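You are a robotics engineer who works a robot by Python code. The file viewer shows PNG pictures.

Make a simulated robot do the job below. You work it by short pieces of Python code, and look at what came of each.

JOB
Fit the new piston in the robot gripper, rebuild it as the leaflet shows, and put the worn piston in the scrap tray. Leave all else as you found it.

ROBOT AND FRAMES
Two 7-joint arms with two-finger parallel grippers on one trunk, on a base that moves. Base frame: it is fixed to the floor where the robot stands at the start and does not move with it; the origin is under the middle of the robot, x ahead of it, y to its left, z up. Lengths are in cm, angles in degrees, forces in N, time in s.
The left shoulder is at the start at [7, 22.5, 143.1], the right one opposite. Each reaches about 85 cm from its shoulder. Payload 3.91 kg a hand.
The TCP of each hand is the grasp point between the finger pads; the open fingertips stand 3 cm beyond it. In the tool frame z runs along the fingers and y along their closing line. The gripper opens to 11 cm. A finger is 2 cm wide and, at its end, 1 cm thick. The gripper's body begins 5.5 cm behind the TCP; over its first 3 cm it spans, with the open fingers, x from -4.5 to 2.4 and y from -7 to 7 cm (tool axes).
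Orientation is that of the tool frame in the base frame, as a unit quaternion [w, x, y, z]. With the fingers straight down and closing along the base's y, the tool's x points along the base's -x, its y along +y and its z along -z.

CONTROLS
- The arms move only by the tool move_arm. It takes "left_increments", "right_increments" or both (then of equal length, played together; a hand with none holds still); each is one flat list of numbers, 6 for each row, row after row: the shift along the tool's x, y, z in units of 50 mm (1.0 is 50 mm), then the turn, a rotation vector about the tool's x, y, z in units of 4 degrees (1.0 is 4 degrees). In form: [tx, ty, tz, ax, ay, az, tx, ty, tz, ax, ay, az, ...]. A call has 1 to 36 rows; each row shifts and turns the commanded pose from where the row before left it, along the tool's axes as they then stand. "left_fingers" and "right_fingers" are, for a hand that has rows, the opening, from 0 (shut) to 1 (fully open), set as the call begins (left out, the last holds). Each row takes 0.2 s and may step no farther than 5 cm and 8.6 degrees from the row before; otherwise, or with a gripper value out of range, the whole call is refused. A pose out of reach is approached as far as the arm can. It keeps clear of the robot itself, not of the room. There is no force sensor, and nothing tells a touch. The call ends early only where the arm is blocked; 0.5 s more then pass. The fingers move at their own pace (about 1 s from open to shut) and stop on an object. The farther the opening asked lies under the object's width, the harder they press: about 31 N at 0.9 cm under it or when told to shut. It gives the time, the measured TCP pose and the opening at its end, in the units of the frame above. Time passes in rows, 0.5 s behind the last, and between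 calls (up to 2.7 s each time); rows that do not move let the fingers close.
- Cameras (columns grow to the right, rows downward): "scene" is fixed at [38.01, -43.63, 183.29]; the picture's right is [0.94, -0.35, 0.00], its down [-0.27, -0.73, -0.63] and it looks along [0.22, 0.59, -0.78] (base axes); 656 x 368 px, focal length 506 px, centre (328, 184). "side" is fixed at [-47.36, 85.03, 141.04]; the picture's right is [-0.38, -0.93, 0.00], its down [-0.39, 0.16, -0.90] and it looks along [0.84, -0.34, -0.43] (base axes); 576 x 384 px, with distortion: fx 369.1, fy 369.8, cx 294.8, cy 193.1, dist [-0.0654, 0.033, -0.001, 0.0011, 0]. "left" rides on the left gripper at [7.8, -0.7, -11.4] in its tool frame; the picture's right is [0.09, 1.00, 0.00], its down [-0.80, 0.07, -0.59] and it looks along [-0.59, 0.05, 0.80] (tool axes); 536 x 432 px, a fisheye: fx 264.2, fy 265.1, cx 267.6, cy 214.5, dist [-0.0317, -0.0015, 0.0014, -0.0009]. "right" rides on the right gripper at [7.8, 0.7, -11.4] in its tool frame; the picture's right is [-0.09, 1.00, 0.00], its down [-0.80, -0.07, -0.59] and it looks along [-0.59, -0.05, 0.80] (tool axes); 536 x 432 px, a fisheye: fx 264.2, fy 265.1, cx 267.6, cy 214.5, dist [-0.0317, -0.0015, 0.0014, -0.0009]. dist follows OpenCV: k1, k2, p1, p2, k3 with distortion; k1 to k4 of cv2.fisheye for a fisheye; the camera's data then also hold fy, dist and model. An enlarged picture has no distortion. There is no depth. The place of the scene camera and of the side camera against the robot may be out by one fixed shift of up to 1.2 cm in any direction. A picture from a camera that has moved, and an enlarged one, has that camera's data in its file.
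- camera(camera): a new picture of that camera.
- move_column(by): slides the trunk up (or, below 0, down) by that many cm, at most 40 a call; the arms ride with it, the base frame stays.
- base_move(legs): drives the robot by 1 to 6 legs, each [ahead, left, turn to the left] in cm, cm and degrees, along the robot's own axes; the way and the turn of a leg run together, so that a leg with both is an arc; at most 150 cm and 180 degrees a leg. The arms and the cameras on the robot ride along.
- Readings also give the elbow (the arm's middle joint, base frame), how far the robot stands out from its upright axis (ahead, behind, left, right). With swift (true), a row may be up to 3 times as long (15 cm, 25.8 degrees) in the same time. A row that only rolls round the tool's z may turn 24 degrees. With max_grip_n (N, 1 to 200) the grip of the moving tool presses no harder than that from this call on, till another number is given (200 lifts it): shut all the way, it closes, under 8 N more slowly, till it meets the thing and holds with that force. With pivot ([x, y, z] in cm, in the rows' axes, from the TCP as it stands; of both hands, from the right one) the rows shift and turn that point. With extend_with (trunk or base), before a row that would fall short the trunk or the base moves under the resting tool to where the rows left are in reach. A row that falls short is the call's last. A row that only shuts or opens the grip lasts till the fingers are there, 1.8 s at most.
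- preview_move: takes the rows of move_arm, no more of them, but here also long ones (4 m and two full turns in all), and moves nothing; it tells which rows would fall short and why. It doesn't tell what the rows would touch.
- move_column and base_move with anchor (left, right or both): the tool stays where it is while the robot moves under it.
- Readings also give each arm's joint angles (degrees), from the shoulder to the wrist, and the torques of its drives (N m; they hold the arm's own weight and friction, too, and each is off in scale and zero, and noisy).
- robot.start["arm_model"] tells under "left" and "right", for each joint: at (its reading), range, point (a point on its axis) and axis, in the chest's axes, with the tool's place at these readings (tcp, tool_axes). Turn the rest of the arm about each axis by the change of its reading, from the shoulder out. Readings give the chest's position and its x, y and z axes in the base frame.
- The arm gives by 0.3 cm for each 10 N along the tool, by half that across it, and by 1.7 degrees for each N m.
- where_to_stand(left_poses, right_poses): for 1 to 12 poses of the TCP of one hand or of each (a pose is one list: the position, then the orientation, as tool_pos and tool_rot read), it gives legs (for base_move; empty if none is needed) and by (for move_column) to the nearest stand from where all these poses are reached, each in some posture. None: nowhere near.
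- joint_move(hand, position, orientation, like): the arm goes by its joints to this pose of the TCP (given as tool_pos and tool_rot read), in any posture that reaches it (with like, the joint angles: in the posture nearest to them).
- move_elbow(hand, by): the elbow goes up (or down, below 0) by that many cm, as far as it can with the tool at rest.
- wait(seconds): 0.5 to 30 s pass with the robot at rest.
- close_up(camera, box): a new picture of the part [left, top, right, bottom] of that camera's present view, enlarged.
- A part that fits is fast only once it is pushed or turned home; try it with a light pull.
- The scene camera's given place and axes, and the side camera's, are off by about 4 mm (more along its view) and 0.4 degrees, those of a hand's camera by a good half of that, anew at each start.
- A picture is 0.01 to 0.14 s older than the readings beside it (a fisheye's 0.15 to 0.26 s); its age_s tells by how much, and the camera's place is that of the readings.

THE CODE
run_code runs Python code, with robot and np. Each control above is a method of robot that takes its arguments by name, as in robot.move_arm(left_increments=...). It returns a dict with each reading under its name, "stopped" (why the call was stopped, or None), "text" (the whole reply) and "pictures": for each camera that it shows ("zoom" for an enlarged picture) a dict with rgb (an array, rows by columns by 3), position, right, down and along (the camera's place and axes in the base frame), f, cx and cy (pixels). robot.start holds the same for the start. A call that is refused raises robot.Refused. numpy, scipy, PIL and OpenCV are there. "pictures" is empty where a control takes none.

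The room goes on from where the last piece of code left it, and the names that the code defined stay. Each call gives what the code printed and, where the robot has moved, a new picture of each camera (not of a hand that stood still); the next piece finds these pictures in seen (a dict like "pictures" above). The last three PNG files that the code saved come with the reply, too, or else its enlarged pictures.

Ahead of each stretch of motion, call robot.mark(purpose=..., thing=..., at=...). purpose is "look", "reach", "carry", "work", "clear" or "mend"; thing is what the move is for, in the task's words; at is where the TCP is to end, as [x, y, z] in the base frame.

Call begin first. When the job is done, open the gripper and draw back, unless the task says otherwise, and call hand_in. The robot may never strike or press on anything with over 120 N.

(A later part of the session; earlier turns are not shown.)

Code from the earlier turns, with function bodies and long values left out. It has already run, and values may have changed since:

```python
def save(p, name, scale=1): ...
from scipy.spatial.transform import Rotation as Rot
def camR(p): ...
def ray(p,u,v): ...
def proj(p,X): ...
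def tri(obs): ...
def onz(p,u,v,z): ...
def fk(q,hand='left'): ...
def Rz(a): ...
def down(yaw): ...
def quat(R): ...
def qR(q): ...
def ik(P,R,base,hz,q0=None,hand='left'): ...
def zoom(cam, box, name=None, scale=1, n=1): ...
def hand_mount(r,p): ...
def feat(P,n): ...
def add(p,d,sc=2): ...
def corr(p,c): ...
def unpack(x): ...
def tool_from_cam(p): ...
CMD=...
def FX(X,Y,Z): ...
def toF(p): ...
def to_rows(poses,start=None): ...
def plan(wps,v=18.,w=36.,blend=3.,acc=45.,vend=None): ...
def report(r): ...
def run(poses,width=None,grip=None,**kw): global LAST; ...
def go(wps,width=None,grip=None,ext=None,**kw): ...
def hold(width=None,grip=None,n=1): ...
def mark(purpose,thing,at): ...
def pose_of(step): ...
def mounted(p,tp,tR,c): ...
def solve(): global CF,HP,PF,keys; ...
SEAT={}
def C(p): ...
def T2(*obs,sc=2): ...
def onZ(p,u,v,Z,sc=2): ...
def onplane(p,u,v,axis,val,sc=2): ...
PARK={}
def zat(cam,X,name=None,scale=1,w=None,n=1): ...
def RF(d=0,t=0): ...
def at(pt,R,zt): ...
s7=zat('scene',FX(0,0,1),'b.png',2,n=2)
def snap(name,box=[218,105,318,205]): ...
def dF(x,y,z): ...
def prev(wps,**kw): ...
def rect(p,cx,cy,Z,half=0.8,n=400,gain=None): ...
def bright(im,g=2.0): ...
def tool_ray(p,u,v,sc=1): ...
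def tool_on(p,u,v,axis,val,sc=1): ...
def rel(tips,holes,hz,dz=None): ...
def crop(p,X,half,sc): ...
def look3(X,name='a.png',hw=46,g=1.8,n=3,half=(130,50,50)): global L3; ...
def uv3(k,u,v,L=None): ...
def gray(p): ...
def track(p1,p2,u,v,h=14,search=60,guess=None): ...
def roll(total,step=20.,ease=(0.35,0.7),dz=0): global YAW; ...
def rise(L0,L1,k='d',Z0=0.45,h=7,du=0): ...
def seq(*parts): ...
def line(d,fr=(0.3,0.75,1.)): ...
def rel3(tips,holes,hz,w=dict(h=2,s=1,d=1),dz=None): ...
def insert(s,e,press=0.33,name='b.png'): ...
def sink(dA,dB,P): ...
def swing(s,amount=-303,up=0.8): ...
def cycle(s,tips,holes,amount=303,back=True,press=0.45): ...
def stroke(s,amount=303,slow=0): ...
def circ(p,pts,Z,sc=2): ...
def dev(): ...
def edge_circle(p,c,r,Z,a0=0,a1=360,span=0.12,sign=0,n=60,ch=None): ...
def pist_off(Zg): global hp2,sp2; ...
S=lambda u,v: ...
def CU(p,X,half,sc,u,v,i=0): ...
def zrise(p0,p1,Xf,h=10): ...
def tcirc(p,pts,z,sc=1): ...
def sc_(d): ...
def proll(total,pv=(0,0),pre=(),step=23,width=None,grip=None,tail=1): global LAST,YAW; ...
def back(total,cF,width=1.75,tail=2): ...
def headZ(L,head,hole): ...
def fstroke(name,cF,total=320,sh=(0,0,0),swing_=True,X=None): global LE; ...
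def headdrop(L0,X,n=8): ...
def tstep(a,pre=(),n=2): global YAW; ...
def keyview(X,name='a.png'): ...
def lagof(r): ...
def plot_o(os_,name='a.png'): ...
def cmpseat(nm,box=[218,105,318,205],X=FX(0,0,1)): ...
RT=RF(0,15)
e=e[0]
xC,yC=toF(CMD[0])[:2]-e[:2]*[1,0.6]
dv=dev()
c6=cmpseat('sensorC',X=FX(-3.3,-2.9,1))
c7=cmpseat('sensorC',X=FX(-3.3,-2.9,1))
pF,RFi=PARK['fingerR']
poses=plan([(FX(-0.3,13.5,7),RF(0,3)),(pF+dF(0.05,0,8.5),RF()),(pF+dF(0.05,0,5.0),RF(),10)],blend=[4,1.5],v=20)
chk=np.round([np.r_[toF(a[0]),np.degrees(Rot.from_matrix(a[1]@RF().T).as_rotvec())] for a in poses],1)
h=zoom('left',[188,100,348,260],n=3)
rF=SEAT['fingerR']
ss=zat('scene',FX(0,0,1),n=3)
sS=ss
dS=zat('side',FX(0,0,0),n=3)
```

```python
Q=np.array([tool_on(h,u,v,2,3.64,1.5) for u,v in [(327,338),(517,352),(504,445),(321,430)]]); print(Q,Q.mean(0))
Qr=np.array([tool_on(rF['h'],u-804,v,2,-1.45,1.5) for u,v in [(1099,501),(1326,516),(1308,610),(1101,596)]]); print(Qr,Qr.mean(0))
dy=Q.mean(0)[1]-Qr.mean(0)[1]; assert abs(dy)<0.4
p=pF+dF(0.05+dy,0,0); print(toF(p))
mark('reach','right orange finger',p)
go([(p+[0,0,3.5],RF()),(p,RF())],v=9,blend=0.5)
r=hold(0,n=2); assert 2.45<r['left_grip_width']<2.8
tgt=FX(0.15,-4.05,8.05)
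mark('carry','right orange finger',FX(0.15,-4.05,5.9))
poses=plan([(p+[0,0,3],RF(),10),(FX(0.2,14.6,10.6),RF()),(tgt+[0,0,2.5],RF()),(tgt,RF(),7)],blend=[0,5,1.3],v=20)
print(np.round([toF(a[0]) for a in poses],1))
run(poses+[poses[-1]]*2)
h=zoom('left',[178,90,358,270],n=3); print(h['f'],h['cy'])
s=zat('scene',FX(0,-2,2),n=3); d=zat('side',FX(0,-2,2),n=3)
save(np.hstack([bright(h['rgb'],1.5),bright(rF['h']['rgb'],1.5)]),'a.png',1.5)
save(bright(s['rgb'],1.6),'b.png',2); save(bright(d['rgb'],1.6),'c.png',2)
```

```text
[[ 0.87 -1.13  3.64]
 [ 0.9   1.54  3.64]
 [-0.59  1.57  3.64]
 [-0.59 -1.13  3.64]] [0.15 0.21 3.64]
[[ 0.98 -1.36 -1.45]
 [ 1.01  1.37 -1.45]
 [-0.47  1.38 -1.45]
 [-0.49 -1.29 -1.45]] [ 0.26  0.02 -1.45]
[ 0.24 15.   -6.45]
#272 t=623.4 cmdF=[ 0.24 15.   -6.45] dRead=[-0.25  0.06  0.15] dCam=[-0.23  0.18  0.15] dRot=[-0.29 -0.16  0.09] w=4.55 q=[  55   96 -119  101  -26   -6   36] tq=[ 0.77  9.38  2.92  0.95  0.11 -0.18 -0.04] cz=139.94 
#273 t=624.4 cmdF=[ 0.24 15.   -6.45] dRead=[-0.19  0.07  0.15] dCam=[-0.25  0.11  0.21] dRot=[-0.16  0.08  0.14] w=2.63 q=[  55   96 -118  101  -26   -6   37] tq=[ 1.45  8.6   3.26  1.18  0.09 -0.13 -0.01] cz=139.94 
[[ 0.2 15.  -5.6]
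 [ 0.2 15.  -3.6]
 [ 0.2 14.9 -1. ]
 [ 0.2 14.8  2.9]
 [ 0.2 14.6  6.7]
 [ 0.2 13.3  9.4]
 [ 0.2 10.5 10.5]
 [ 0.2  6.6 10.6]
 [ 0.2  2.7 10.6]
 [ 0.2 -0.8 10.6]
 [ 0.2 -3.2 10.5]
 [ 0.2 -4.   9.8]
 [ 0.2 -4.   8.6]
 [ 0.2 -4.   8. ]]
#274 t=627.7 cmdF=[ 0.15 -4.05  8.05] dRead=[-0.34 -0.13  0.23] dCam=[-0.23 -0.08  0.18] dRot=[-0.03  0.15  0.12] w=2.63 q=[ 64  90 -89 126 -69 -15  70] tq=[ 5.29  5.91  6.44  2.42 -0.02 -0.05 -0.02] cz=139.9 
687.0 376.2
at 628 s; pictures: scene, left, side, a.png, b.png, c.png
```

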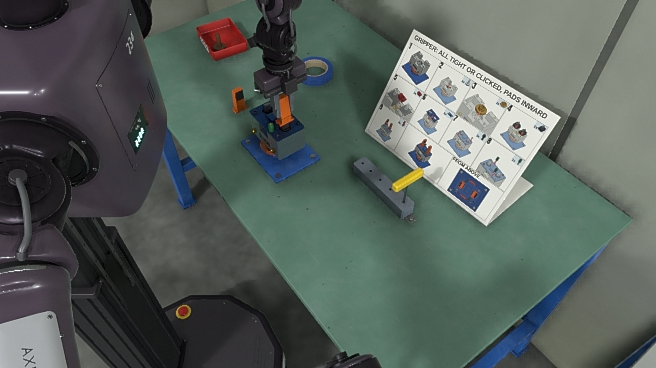

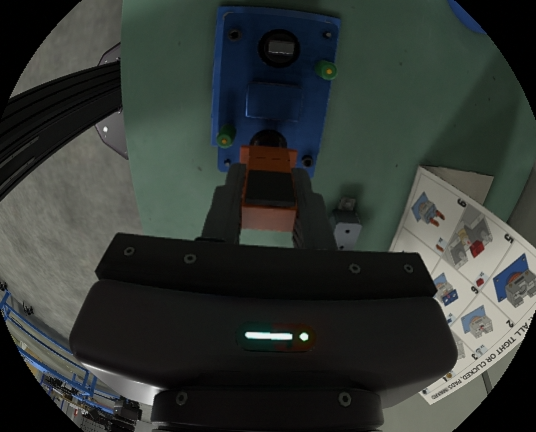

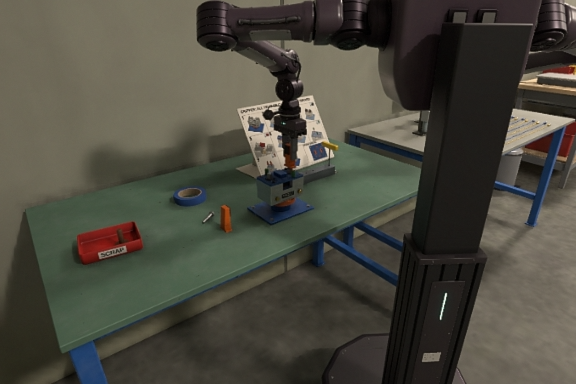

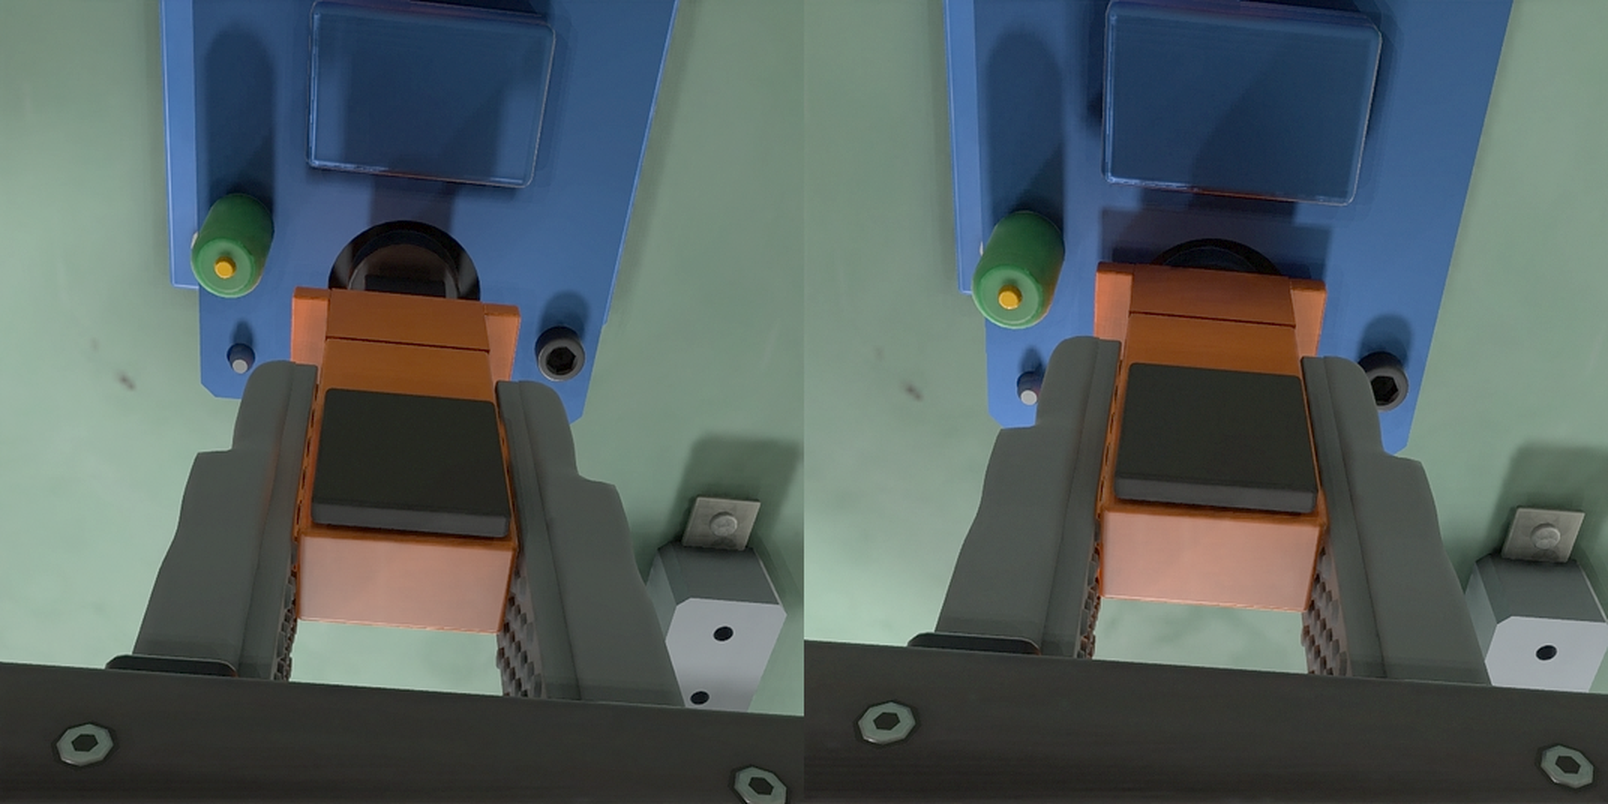

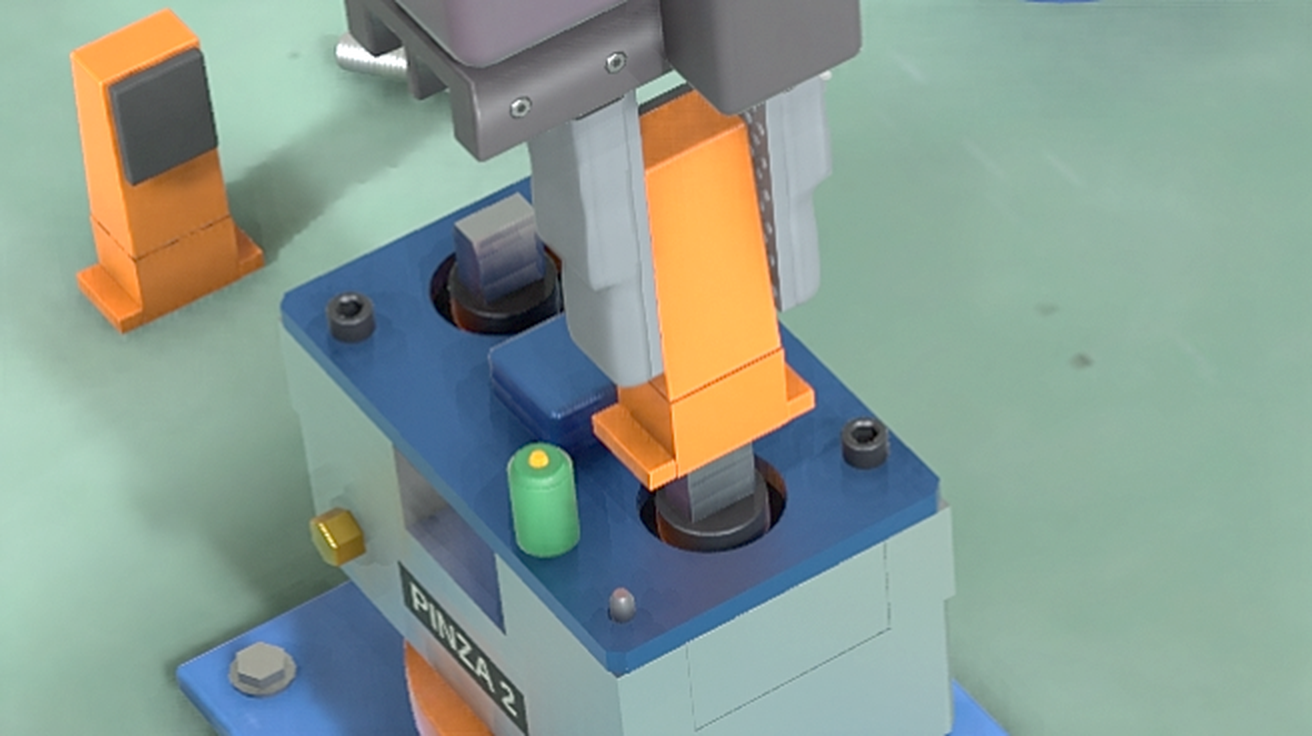

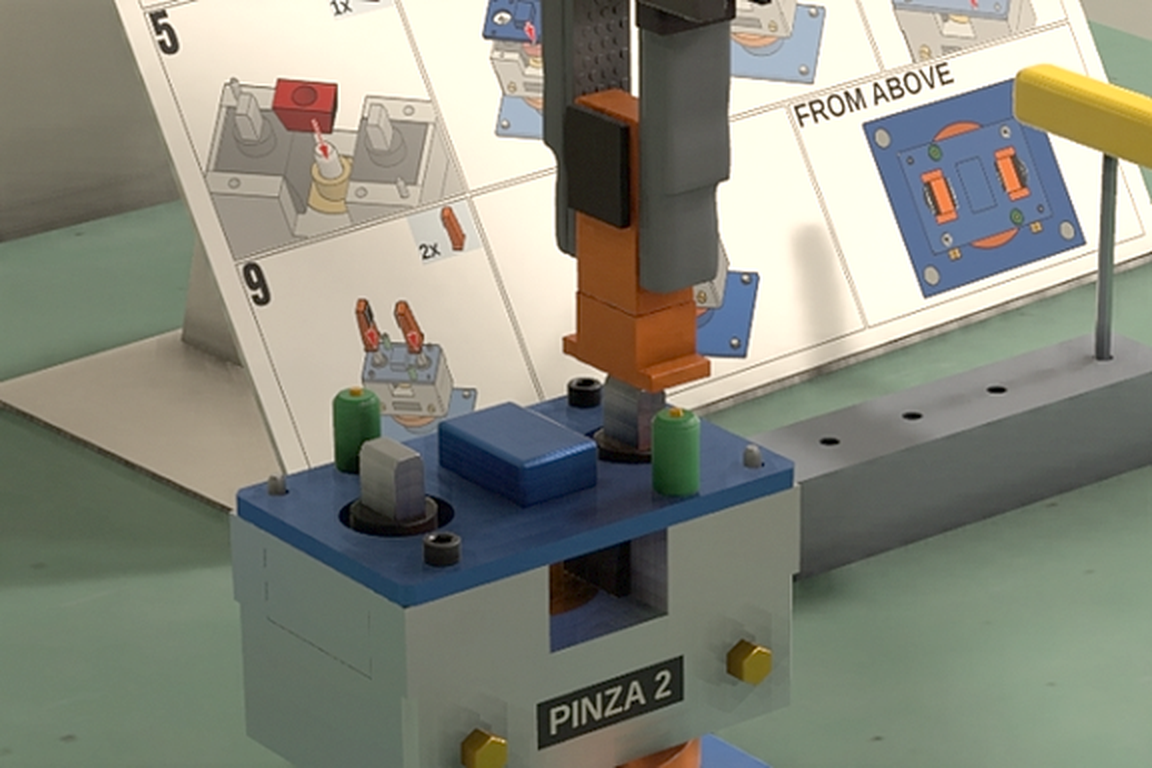

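```python
a=T2((s,650,474),(d,710,362)); b=T2((s,593,417),(d,651,375)); print('foot top corners -X-Y',a,'-X+Y',b)
zf=(a[0][2]+b[0][2])/2; c_pm=onZ(s,815,390,zf); c_pp=onZ(d,563,339,zf); print(c_pm,c_pp)
print('foot centre',(a[0]+b[0]+c_pm+c_pp)/4)
save(np.hstack([bright(crop(sS,FX(0,-4,1),50,8),1.8),bright(crop(dS,FX(0,-4,1),50,8),2.2)]),'a.png')
save(np.hstack([bright(crop(rF['s'],FX(0,-4,1),80,5),1.6),bright(crop(rF['d'],FX(0,-4,1),80,5),1.8)]),'b.png')
print('hand: foot front',onZ(h,294,288,zf,1.5),onZ(h,519,307,zf,1.5))
print('hand: collar',circ(h,[(350,285),(405,243),(461,292)],0.2,1.5),'post front',onZ(h,365,278,0.2,1.5),onZ(h,447,285,0.2,1.5))
print('hand LED',onZ(h,225,268,2.2,1.5),'ref LED',onZ(rF['h'],1009-804,299,2.2,1.5),'ref foot',onZ(rF['h'],1097-804,264,0.6,1.5),onZ(rF['h'],1327-804,282,0.6,1.5))
```

```text
foot top corners -X-Y (array([-2.04, -5.11,  2.66]), [0.01, 0.01]) -X+Y (array([-2.06, -3.09,  2.75]), [0.04, 0.04])
[ 1.95 -5.14  2.7 ] [ 1.76 -2.98  2.7 ]
foot centre [-0.1  -4.08  2.7 ]
hand: foot front [-1.82 -2.84  2.7 ] [ 2.08 -2.82  2.7 ]
hand: collar (array([ 0.18, -3.86]), 1.115, 0.0) post front [-0.63 -3.51  0.2 ] [ 0.98 -3.5   0.2 ]
hand LED [-3.07 -2.79  2.2 ] ref LED [-3.24 -2.89  2.2 ] ref foot [-1.99 -2.83  0.6 ] [ 1.98 -2.79  0.6 ]
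at 628 s; pictures: a.png, b.png
```

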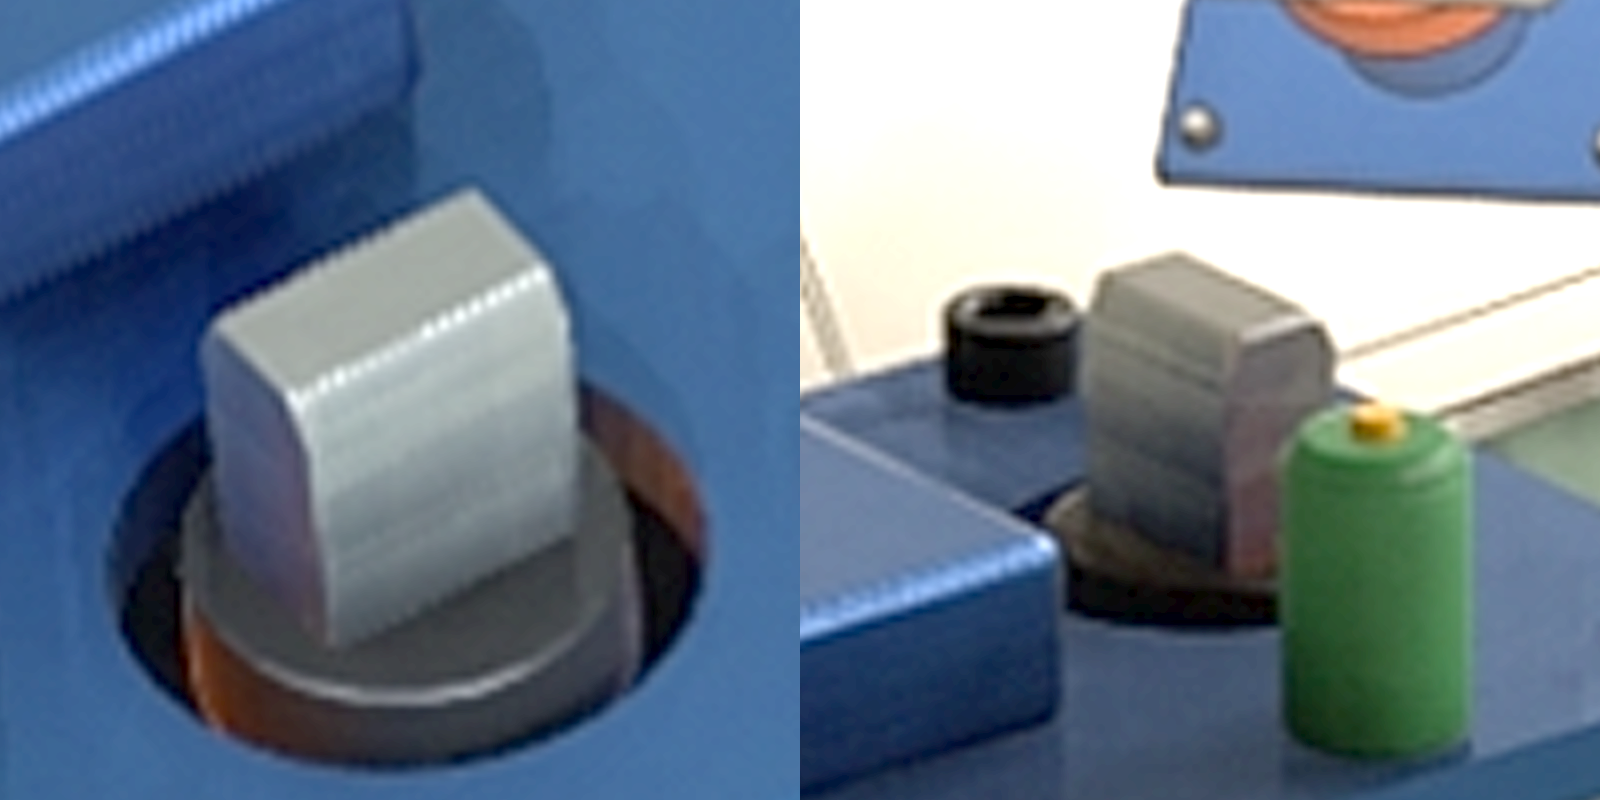

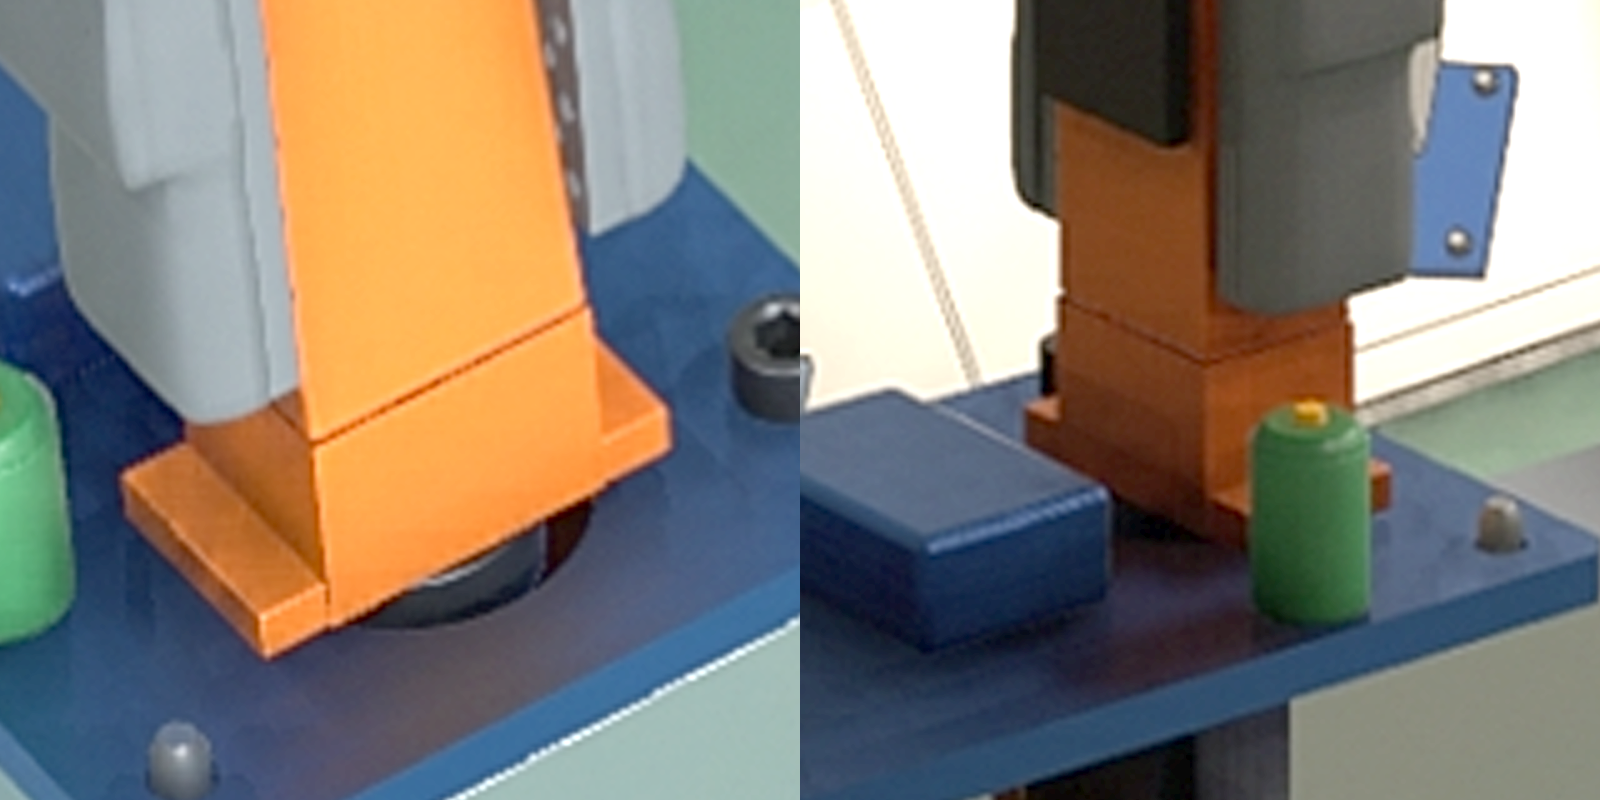

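```python
Xp=FX(0,-4,1)
def cu(p,u,v,half,sc,i=0): return CU(p,Xp,half,sc,u,v,i)
P1=T2((sS,*cu(sS,216,324,50,8)),(dS,*cu(dS,1243,338,50,8,1)),sc=1); P2=T2((sS,*cu(sS,296,402,50,8)),(dS,*cu(dS,1314,315,50,8,1)),sc=1)
P3=T2((sS,*cu(sS,472,187,50,8)),(dS,*cu(dS,1103,273,50,8,1)),sc=1); P4=T2((sS,*cu(sS,549,268,50,8)),(dS,*cu(dS,1174,252,50,8,1)),sc=1)
print(P1,P2,P3,P4); print('post centre',(P1[0]+P2[0]+P3[0]+P4[0])/4)
a0=T2((rF['s'],*cu(rF['s'],262,620,80,5)),(rF['d'],*cu(rF['d'],1392,471,80,5,1)),sc=1); print('old corner -X-Y',a0)
z0=a0[0][2]; print(onZ(rF['s'],*cu(rF['s'],122,475,80,5),z0,1),onZ(rF['s'],*cu(rF['s'],670,410,80,5),z0,1))
print('now',onZ(s,650,474,2.68),onZ(s,593,417,2.68),onZ(s,815,390,2.68))
save(np.hstack([bright(crop(s,FX(0,-4,3),80,5),1.3),bright(crop(d,FX(0,-4,3),80,5),1.8)]),'a.png')
```

```text
(array([-0.85, -3.71,  1.8 ]), [0.01, 0.01]) (array([-0.81, -4.38,  1.77]), [0.01, 0.01]) (array([ 0.72, -3.69,  1.82]), [0.03, 0.03]) (array([ 0.75, -4.36,  1.78]), [0.0, 0.0])
post centre [-0.05 -4.03  1.79]
old corner -X-Y (array([-2.07, -5.04,  0.55]), [0.0, 0.0])
[-2.06 -2.95  0.55] [ 1.95 -5.04  0.55]
now [-2.04 -5.12  2.68] [-2.06 -3.06  2.68] [ 1.96 -5.12  2.68]
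at 628 s; pictures: a.png
```

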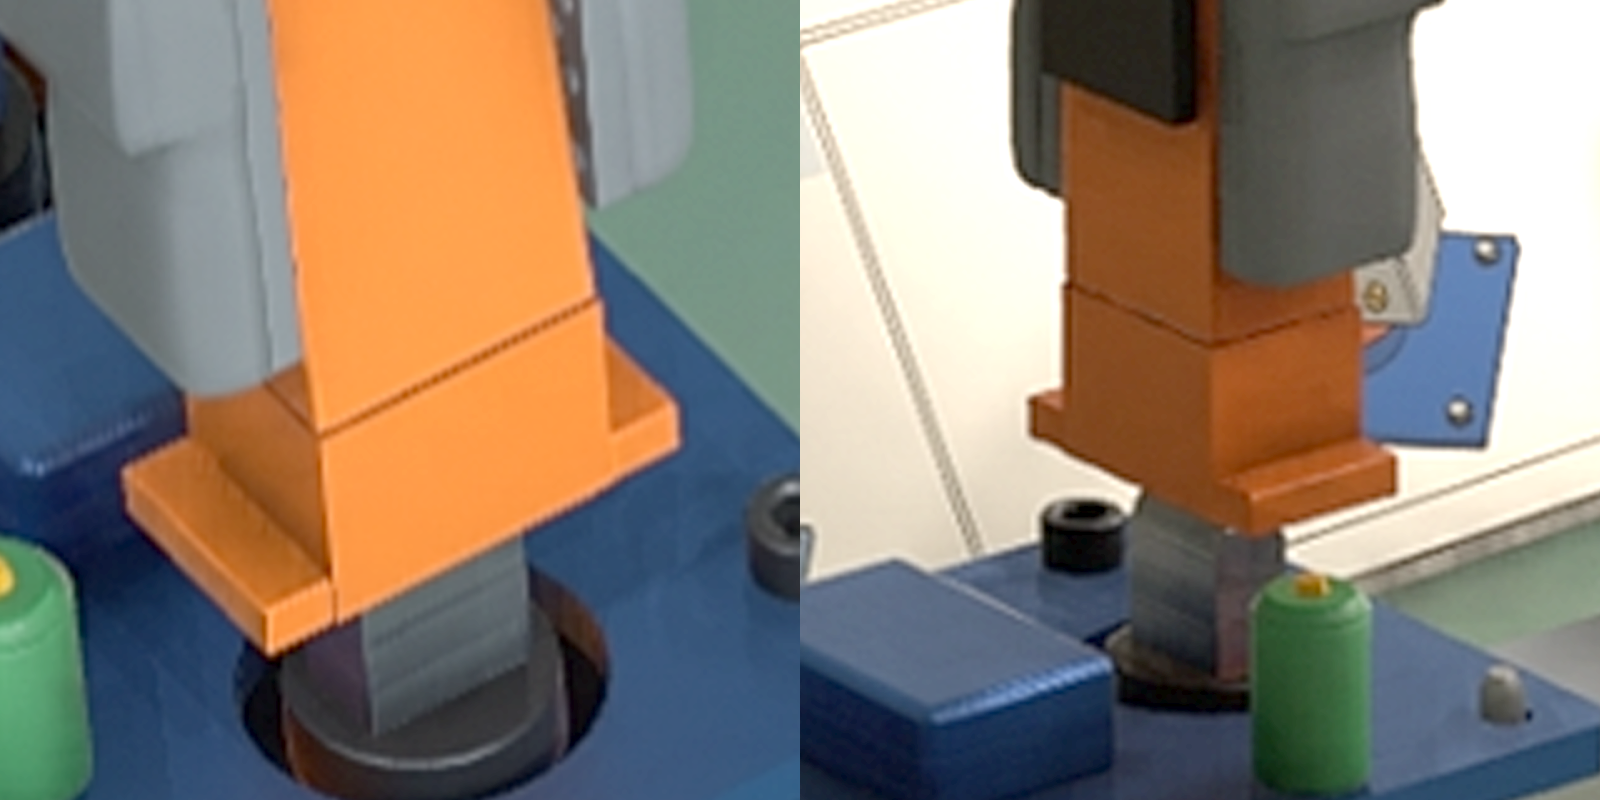

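```python
xF,yF=0.17,-3.98
mark('work','right orange finger',FX(xF,yF,5.2))
run([(FX(xF,yF,z),RF()) for z in (7.9,7.65,7.35,7.05,6.85)]); dv=dev(); print(dv); assert dv[2]<0.4
run([(FX(xF,yF,z),RF()) for z in (6.6,6.25,5.9,5.6,5.38,5.2,5.2,5.2)])
def cmpF(nm,Y):
    S_=SEAT[nm]; hh=zoom('left',[178,90,358,270],n=3); ss=zat('scene',FX(0,0,1),n=3); dd=zat('side',FX(0,0,0),n=3)
    save(np.hstack([bright(hh['rgb'],1.5),bright(S_['h']['rgb'],1.5)]),'a.png',1.5)
    X=FX(0,Y,1)
    save(np.vstack([np.hstack([bright(crop(q,X,80,4),1.4) for q in (ss,S_['s'])]),np.hstack([bright(crop(q,X,80,4),1.8) for q in (dd,S_['d'])])]),'b.png')
    return dict(h=hh,s=ss,d=dd)
f1=cmpF('fingerR',-4)
print('foot vs old',zrise(rF['s'],f1['s'],(-2.07,-5.04,0.45),h=10),zrise(rF['d'],f1['d'],(-1.35,-2.95,1.75),h=10))
```

```text
#275 t=629.0 cmdF=[ 0.17 -3.98  6.85] dRead=[-0.18 -0.05  0.13] dCam=[-0.17 -0.12  0.13] dRot=[0.1  0.17 0.15] w=2.63 q=[ 62  89 -90 125 -67 -16  69] tq=[ 4.86  5.41  5.94  2.28  0.06 -0.17 -0.05] cz=139.9 
[-0.18 -0.08  0.13]
#276 t=630.7 cmdF=[ 0.17 -3.98  5.2 ] dRead=[-0.22 -0.24  0.94] dCam=[-0.1  -0.11  0.9 ] dRot=[-0.16 -0.11  0.08] w=2.63 q=[ 61  88 -91 124 -65 -17  68] tq=[ 1.39  3.7   2.05  1.12  0.92 -0.06 -0.04] cz=140.04 
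foot vs old (array([ 0.07, -0.  , -0.05]), 0.98) (array([ 0.  , -0.  ,  0.02]), 0.97)
at 631 s; pictures: scene, left, side, a.png, b.png
```

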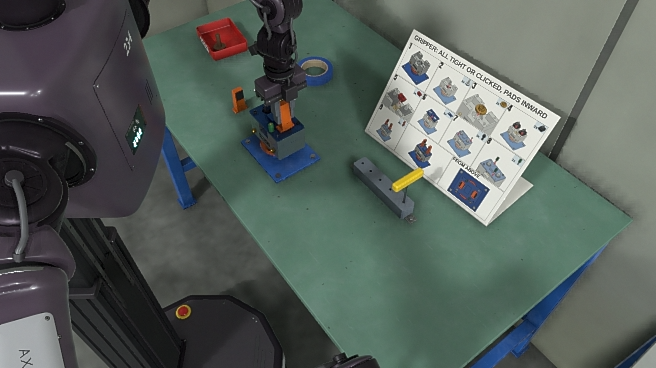

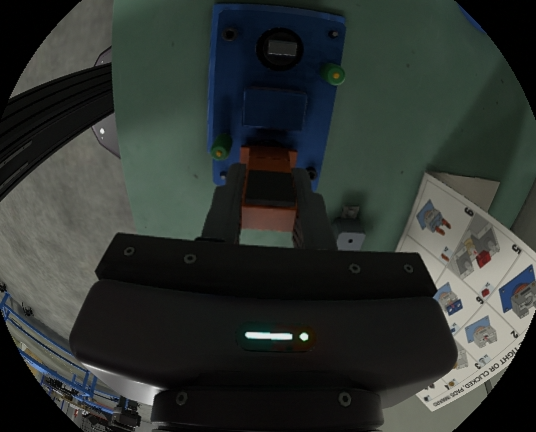

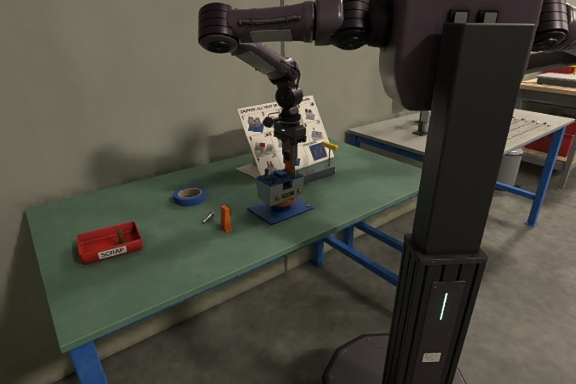

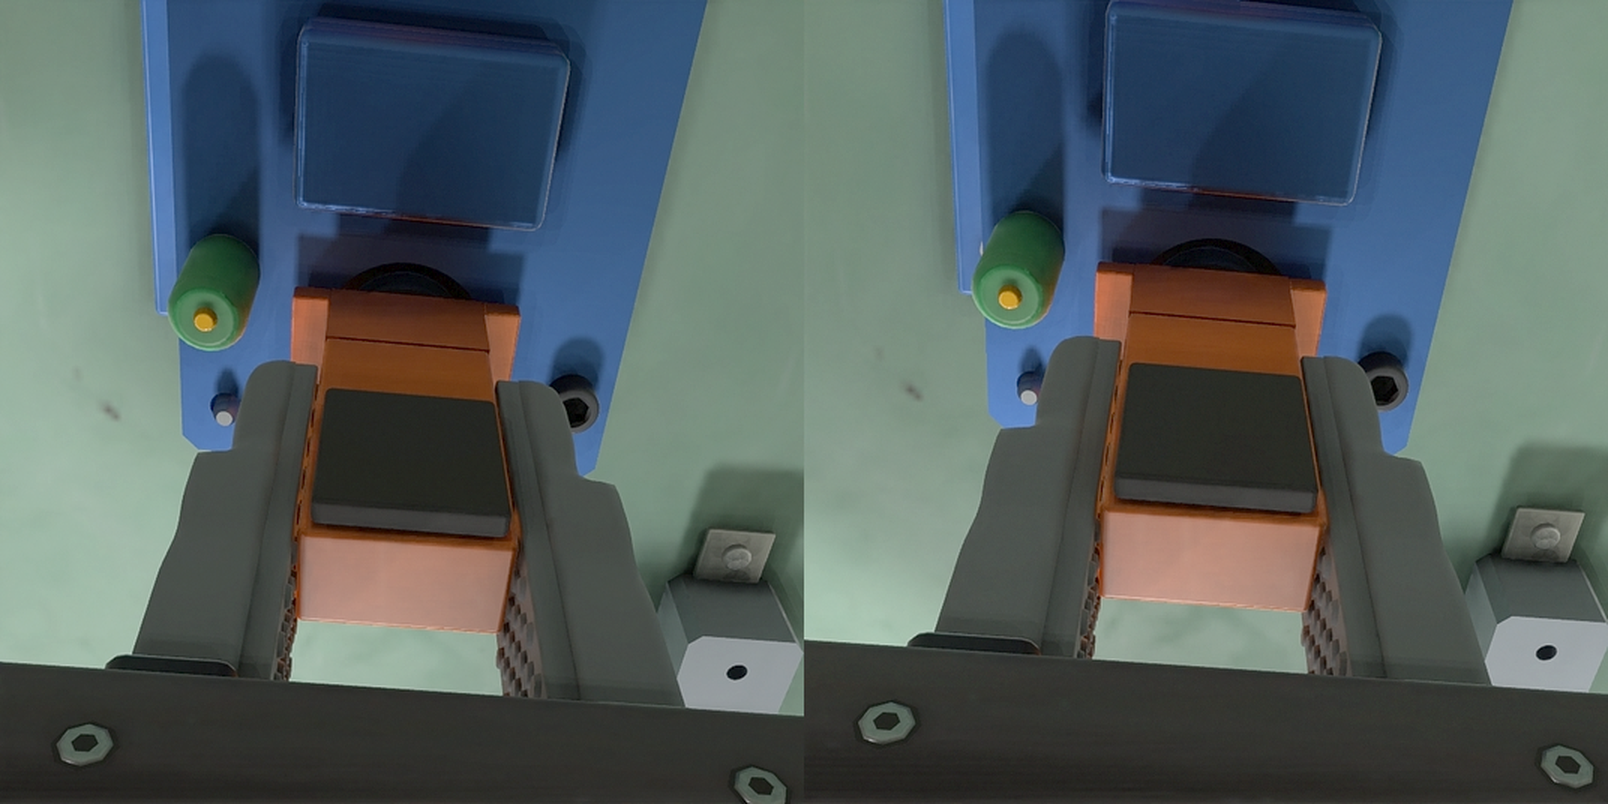

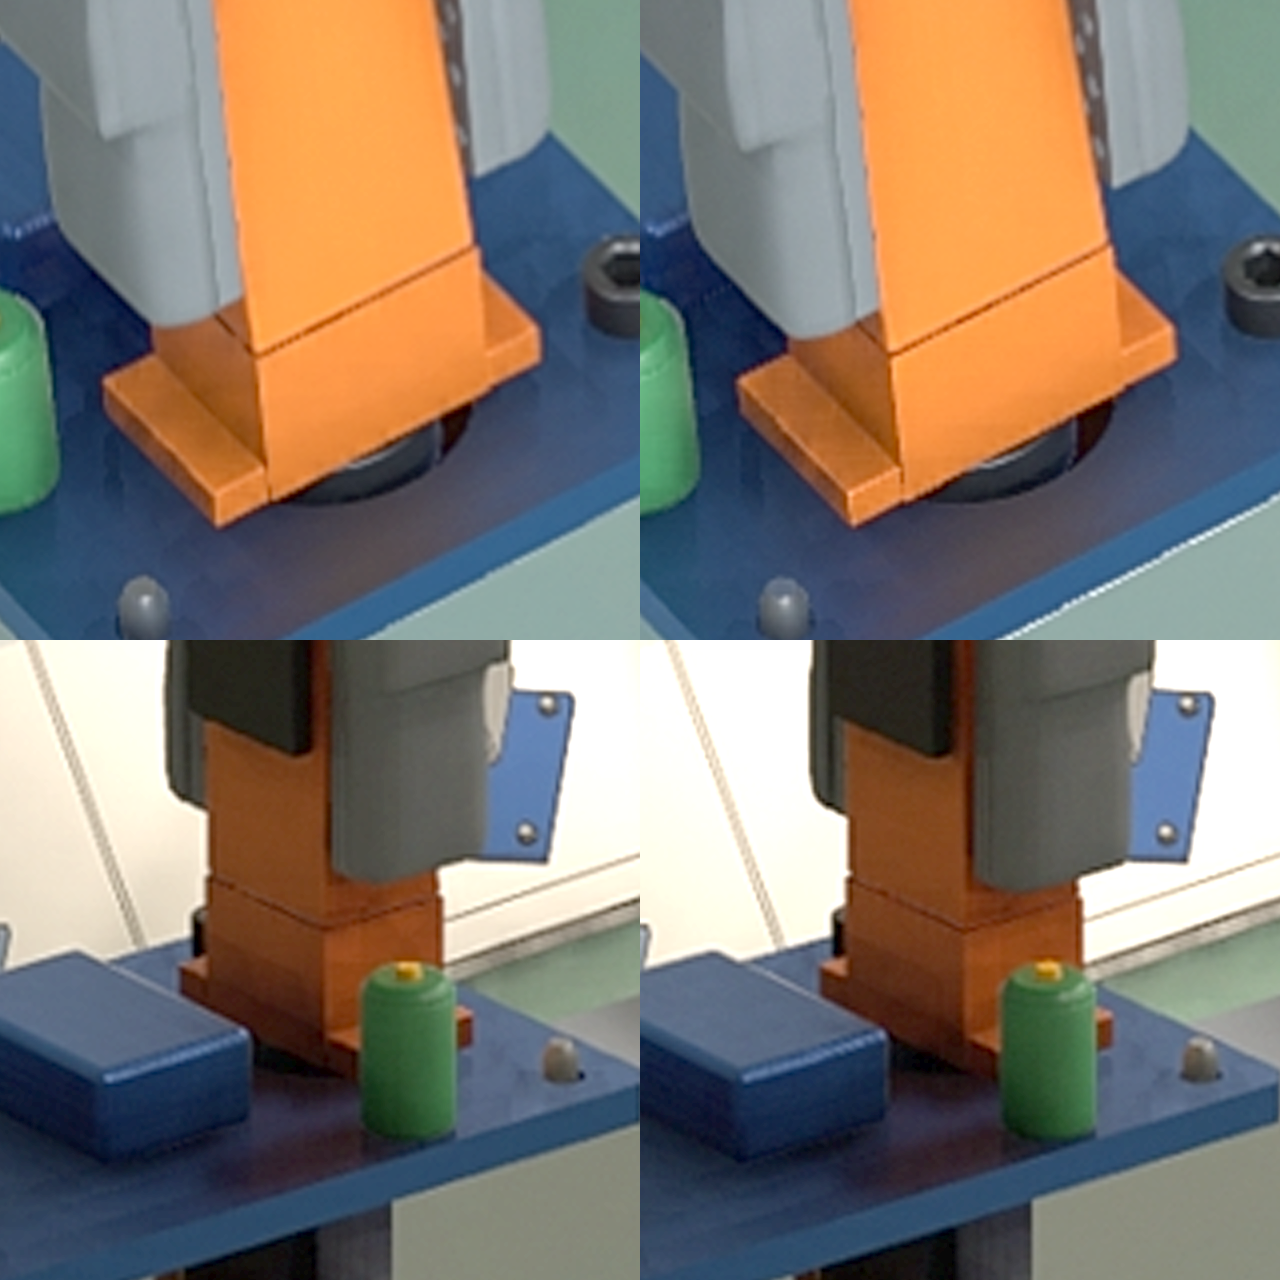

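```python
mark('work','right orange finger',FX(xF,yF,6.19))
run([(FX(xF,yF-0.03,z),RF()) for z in (5.5,5.8,6.02,6.14,6.19,6.19,6.19)])
f2=cmpF('fingerR',-4)
print('foot rise',zrise(f1['s'],f2['s'],(-2.03,-5.04,0.45),h=10),zrise(f1['d'],f2['d'],(-1.35,-2.95,1.75),h=10))
print('collar rise',zrise(f1['s'],f2['s'],(-0.5,-5.0,0.05),h=6))
```

```text
#277 t=632.2 cmdF=[ 0.17 -4.01  6.19] dRead=[-0.16 -0.19 -0.  ] dCam=[-0.14 -0.09  0.02] dRot=[-0.    0.12  0.11] w=2.63 q=[ 61  89 -90 124 -65 -17  68] tq=[ 5.94  6.71  6.83  3.18  0.07 -0.16 -0.05] cz=140.01 
foot rise (array([ 0.05, -0.  ,  0.09]), 0.98) (array([0.  , 0.07, 0.08]), 0.97)
collar rise (array([0.06, 0.  , 0.09]), 1.0)
at 632 s; pictures: scene, side, a.png, b.png
```

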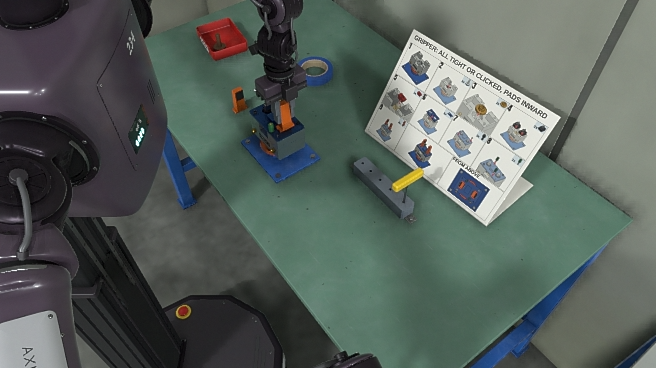

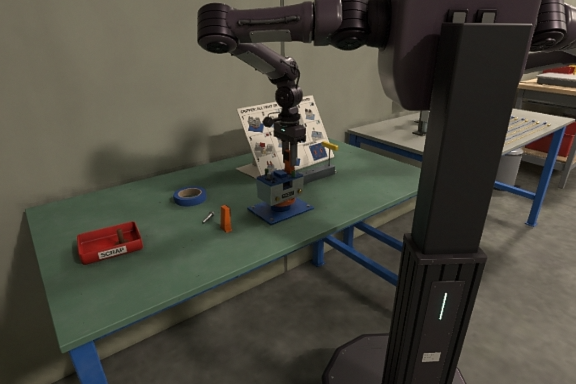

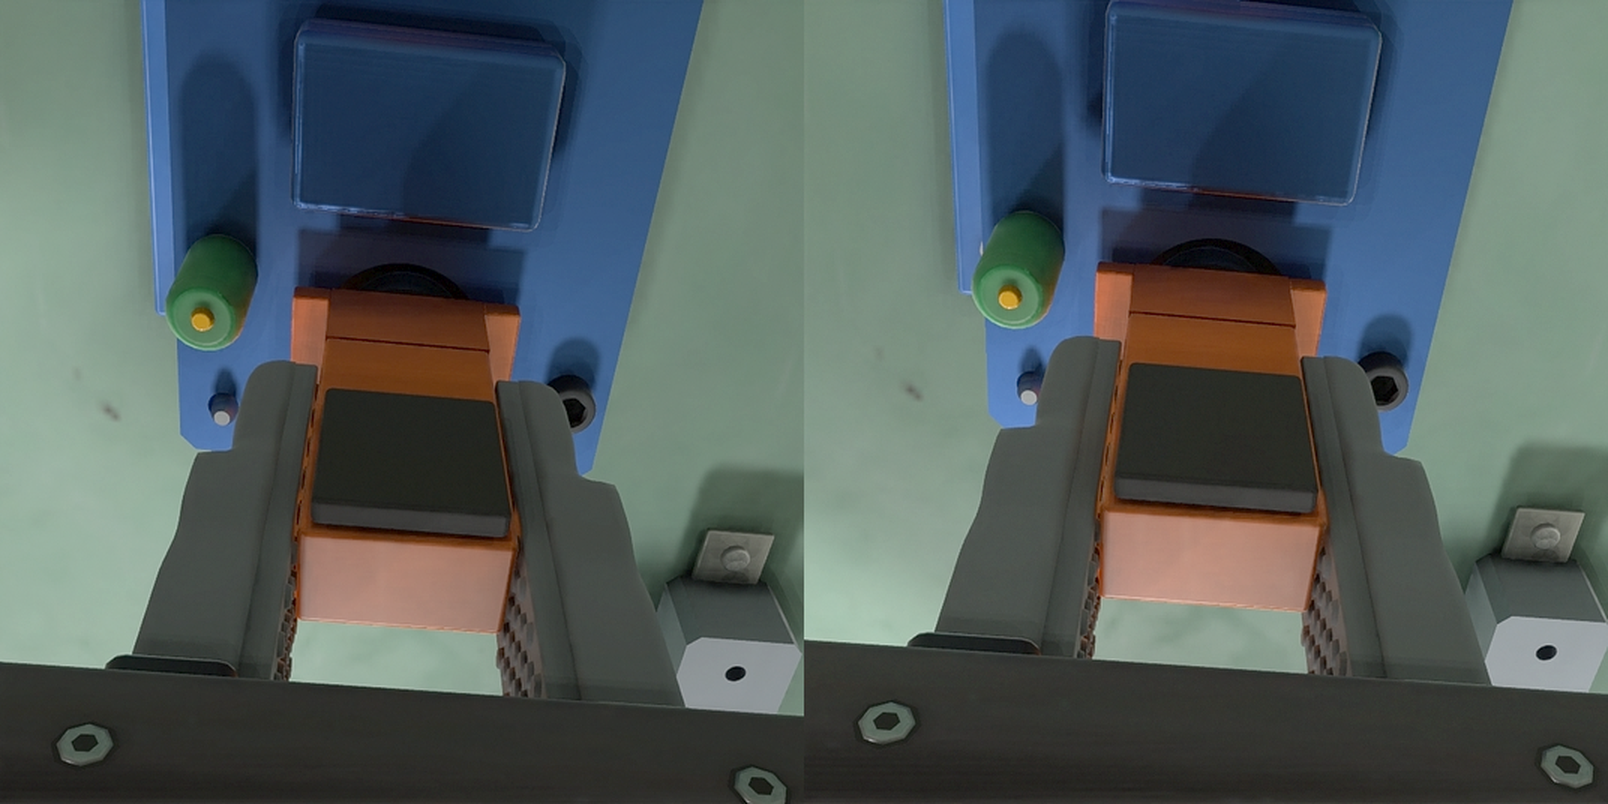

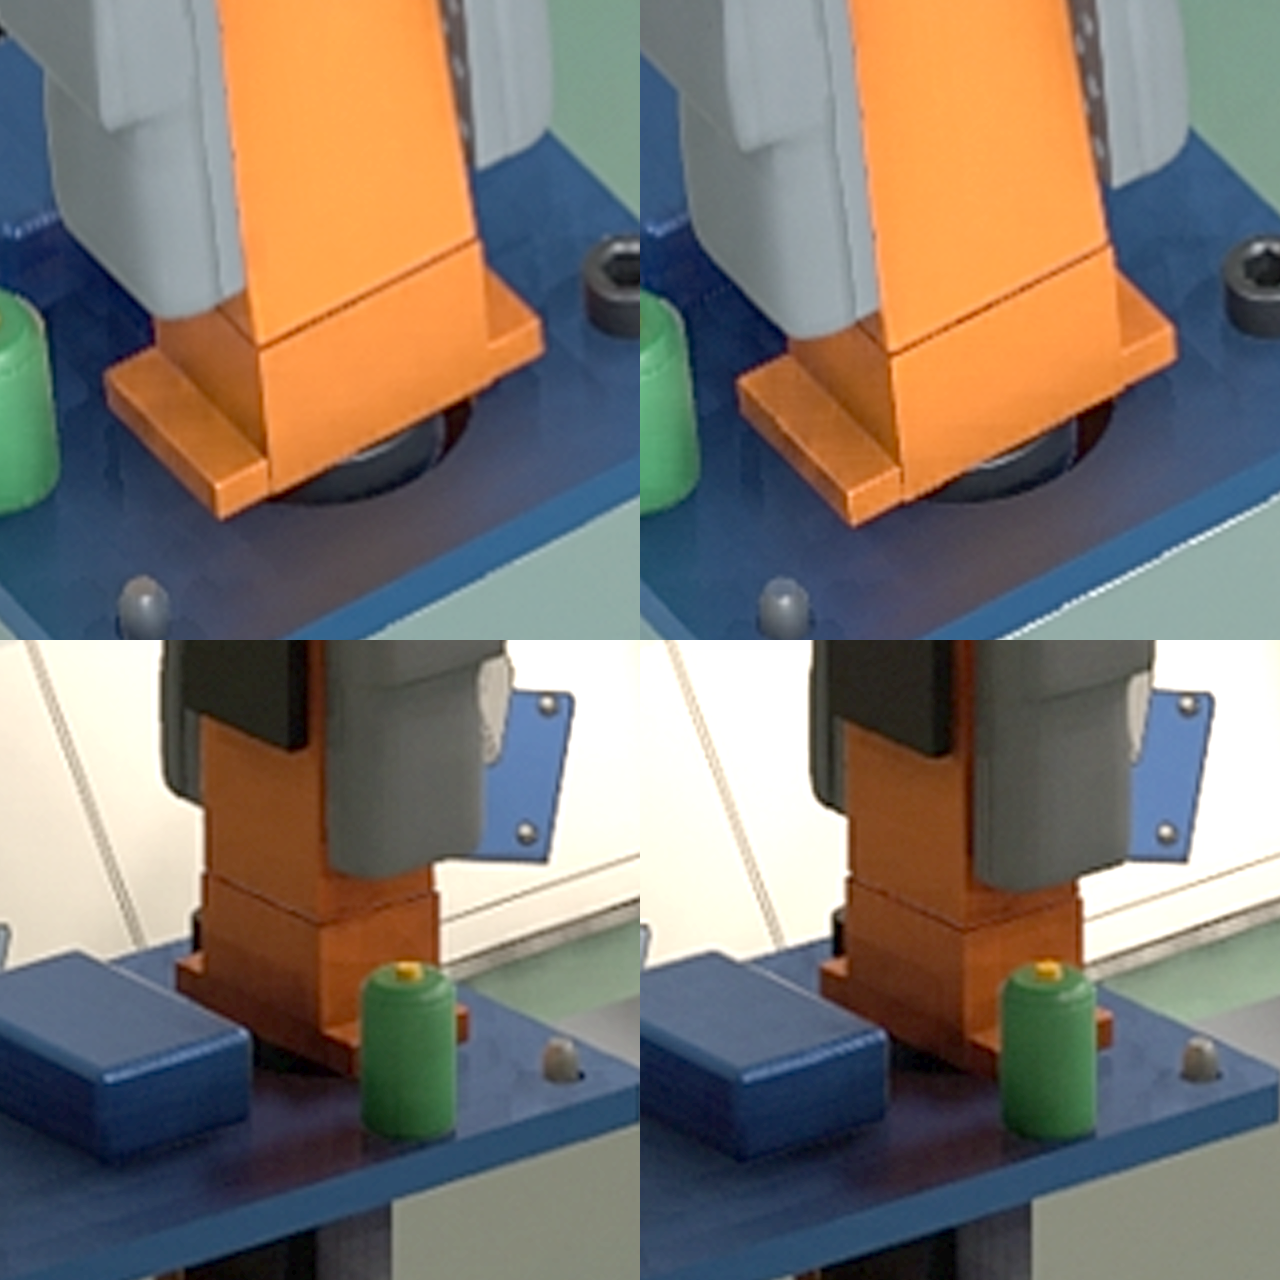

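```python
save(np.hstack([bright(crop(q['s'],FX(0,-5,0.1),30,10),2.2) for q in (f1,f2)]),'b.png')
mark('clear','right orange finger',CMD[0]+[0,0,5.5])
hold(4.5,n=1)
pF,RFi=PARK['fingerL']; print(toF(pF),np.degrees(Rot.from_matrix(RFi@RF().T).as_rotvec()))
mark('reach','left orange finger',pF)
poses=plan([(CMD[0]+[0,0,5.9],RF()),(FX(0.2,12,11),RF()),(pF+dF(0.2,0,10),RF()),(pF+dF(0.2,0,5.0),RF(),10)],blend=[1.0,4,3],v=22)
chk=np.round([np.r_[toF(a[0]),np.degrees(Rot.from_matrix(a[1]@RF().T).as_rotvec())] for a in poses],1); print(chk[:,:3]); assert np.abs(chk[:,5]).max()<1
run(poses+[poses[-1]]*2)
h=zoom('left',[188,100,348,260],n=3); rL=SEAT['fingerL']; print(rL['h']['f'],rL['h']['cy'],rL['s']['f'],rL['d']['f'])
save(np.hstack([bright(h['rgb'],1.3),bright(rL['h']['rgb'],1.3)]),'a.png',1.5)
sS=zat('scene',FX(0,0,3),n=3); dS=zat('side',FX(0,0,3),n=3)
save(np.hstack([bright(crop(sS,FX(0,4,1),50,8),1.8),bright(crop(dS,FX(0,4,1),50,8),2.2)]),'c.png')
```

```text
#278 t=633.7 cmdF=[ 0.17 -4.01  6.19] dRead=[-0.28 -0.04  0.13] dCam=[-0.14 -0.12 -0.  ] dRot=[-0.08  0.24  0.1 ] w=4.54 q=[ 61  89 -90 124 -65 -16  68] tq=[ 4.82  6.16  5.51  2.76  0.14 -0.16 -0.05] cz=139.96 
[ 0.  21.  -6.4] [ 0.  0. -0.]
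[[ 0.2 -4.   7.1]
 [ 0.2 -4.   9.7]
 [ 0.2 -2.2 12. ]
 [ 0.2  2.1 11.7]
 [ 0.2  6.5 11.4]
 [ 0.2 10.7 10.8]
 [ 0.2 14.5  9. ]
 [ 0.2 17.6  6.4]
 [ 0.2 19.9  4.3]
 [ 0.2 20.8  2.6]
 [ 0.2 21.   0.7]
 [ 0.2 21.  -0.9]
 [ 0.2 21.  -1.4]]
#279 t=637.4 cmdF=[ 0.2 21.  -1.4] dRead=[-0.3  -0.02  0.11] dCam=[-0.24 -0.04 -0.02] dRot=[-0.08  0.17  0.18] w=4.54 q=[  62  109 -119  102  -34   -1   26] tq=[-1.79  7.98  4.4   0.34 -0.12 -0.21  0.04] cz=140.25 
692.0 360.9 3042.5 2208.6
at 637 s; pictures: scene, left, side, b.png, a.png, c.png
```

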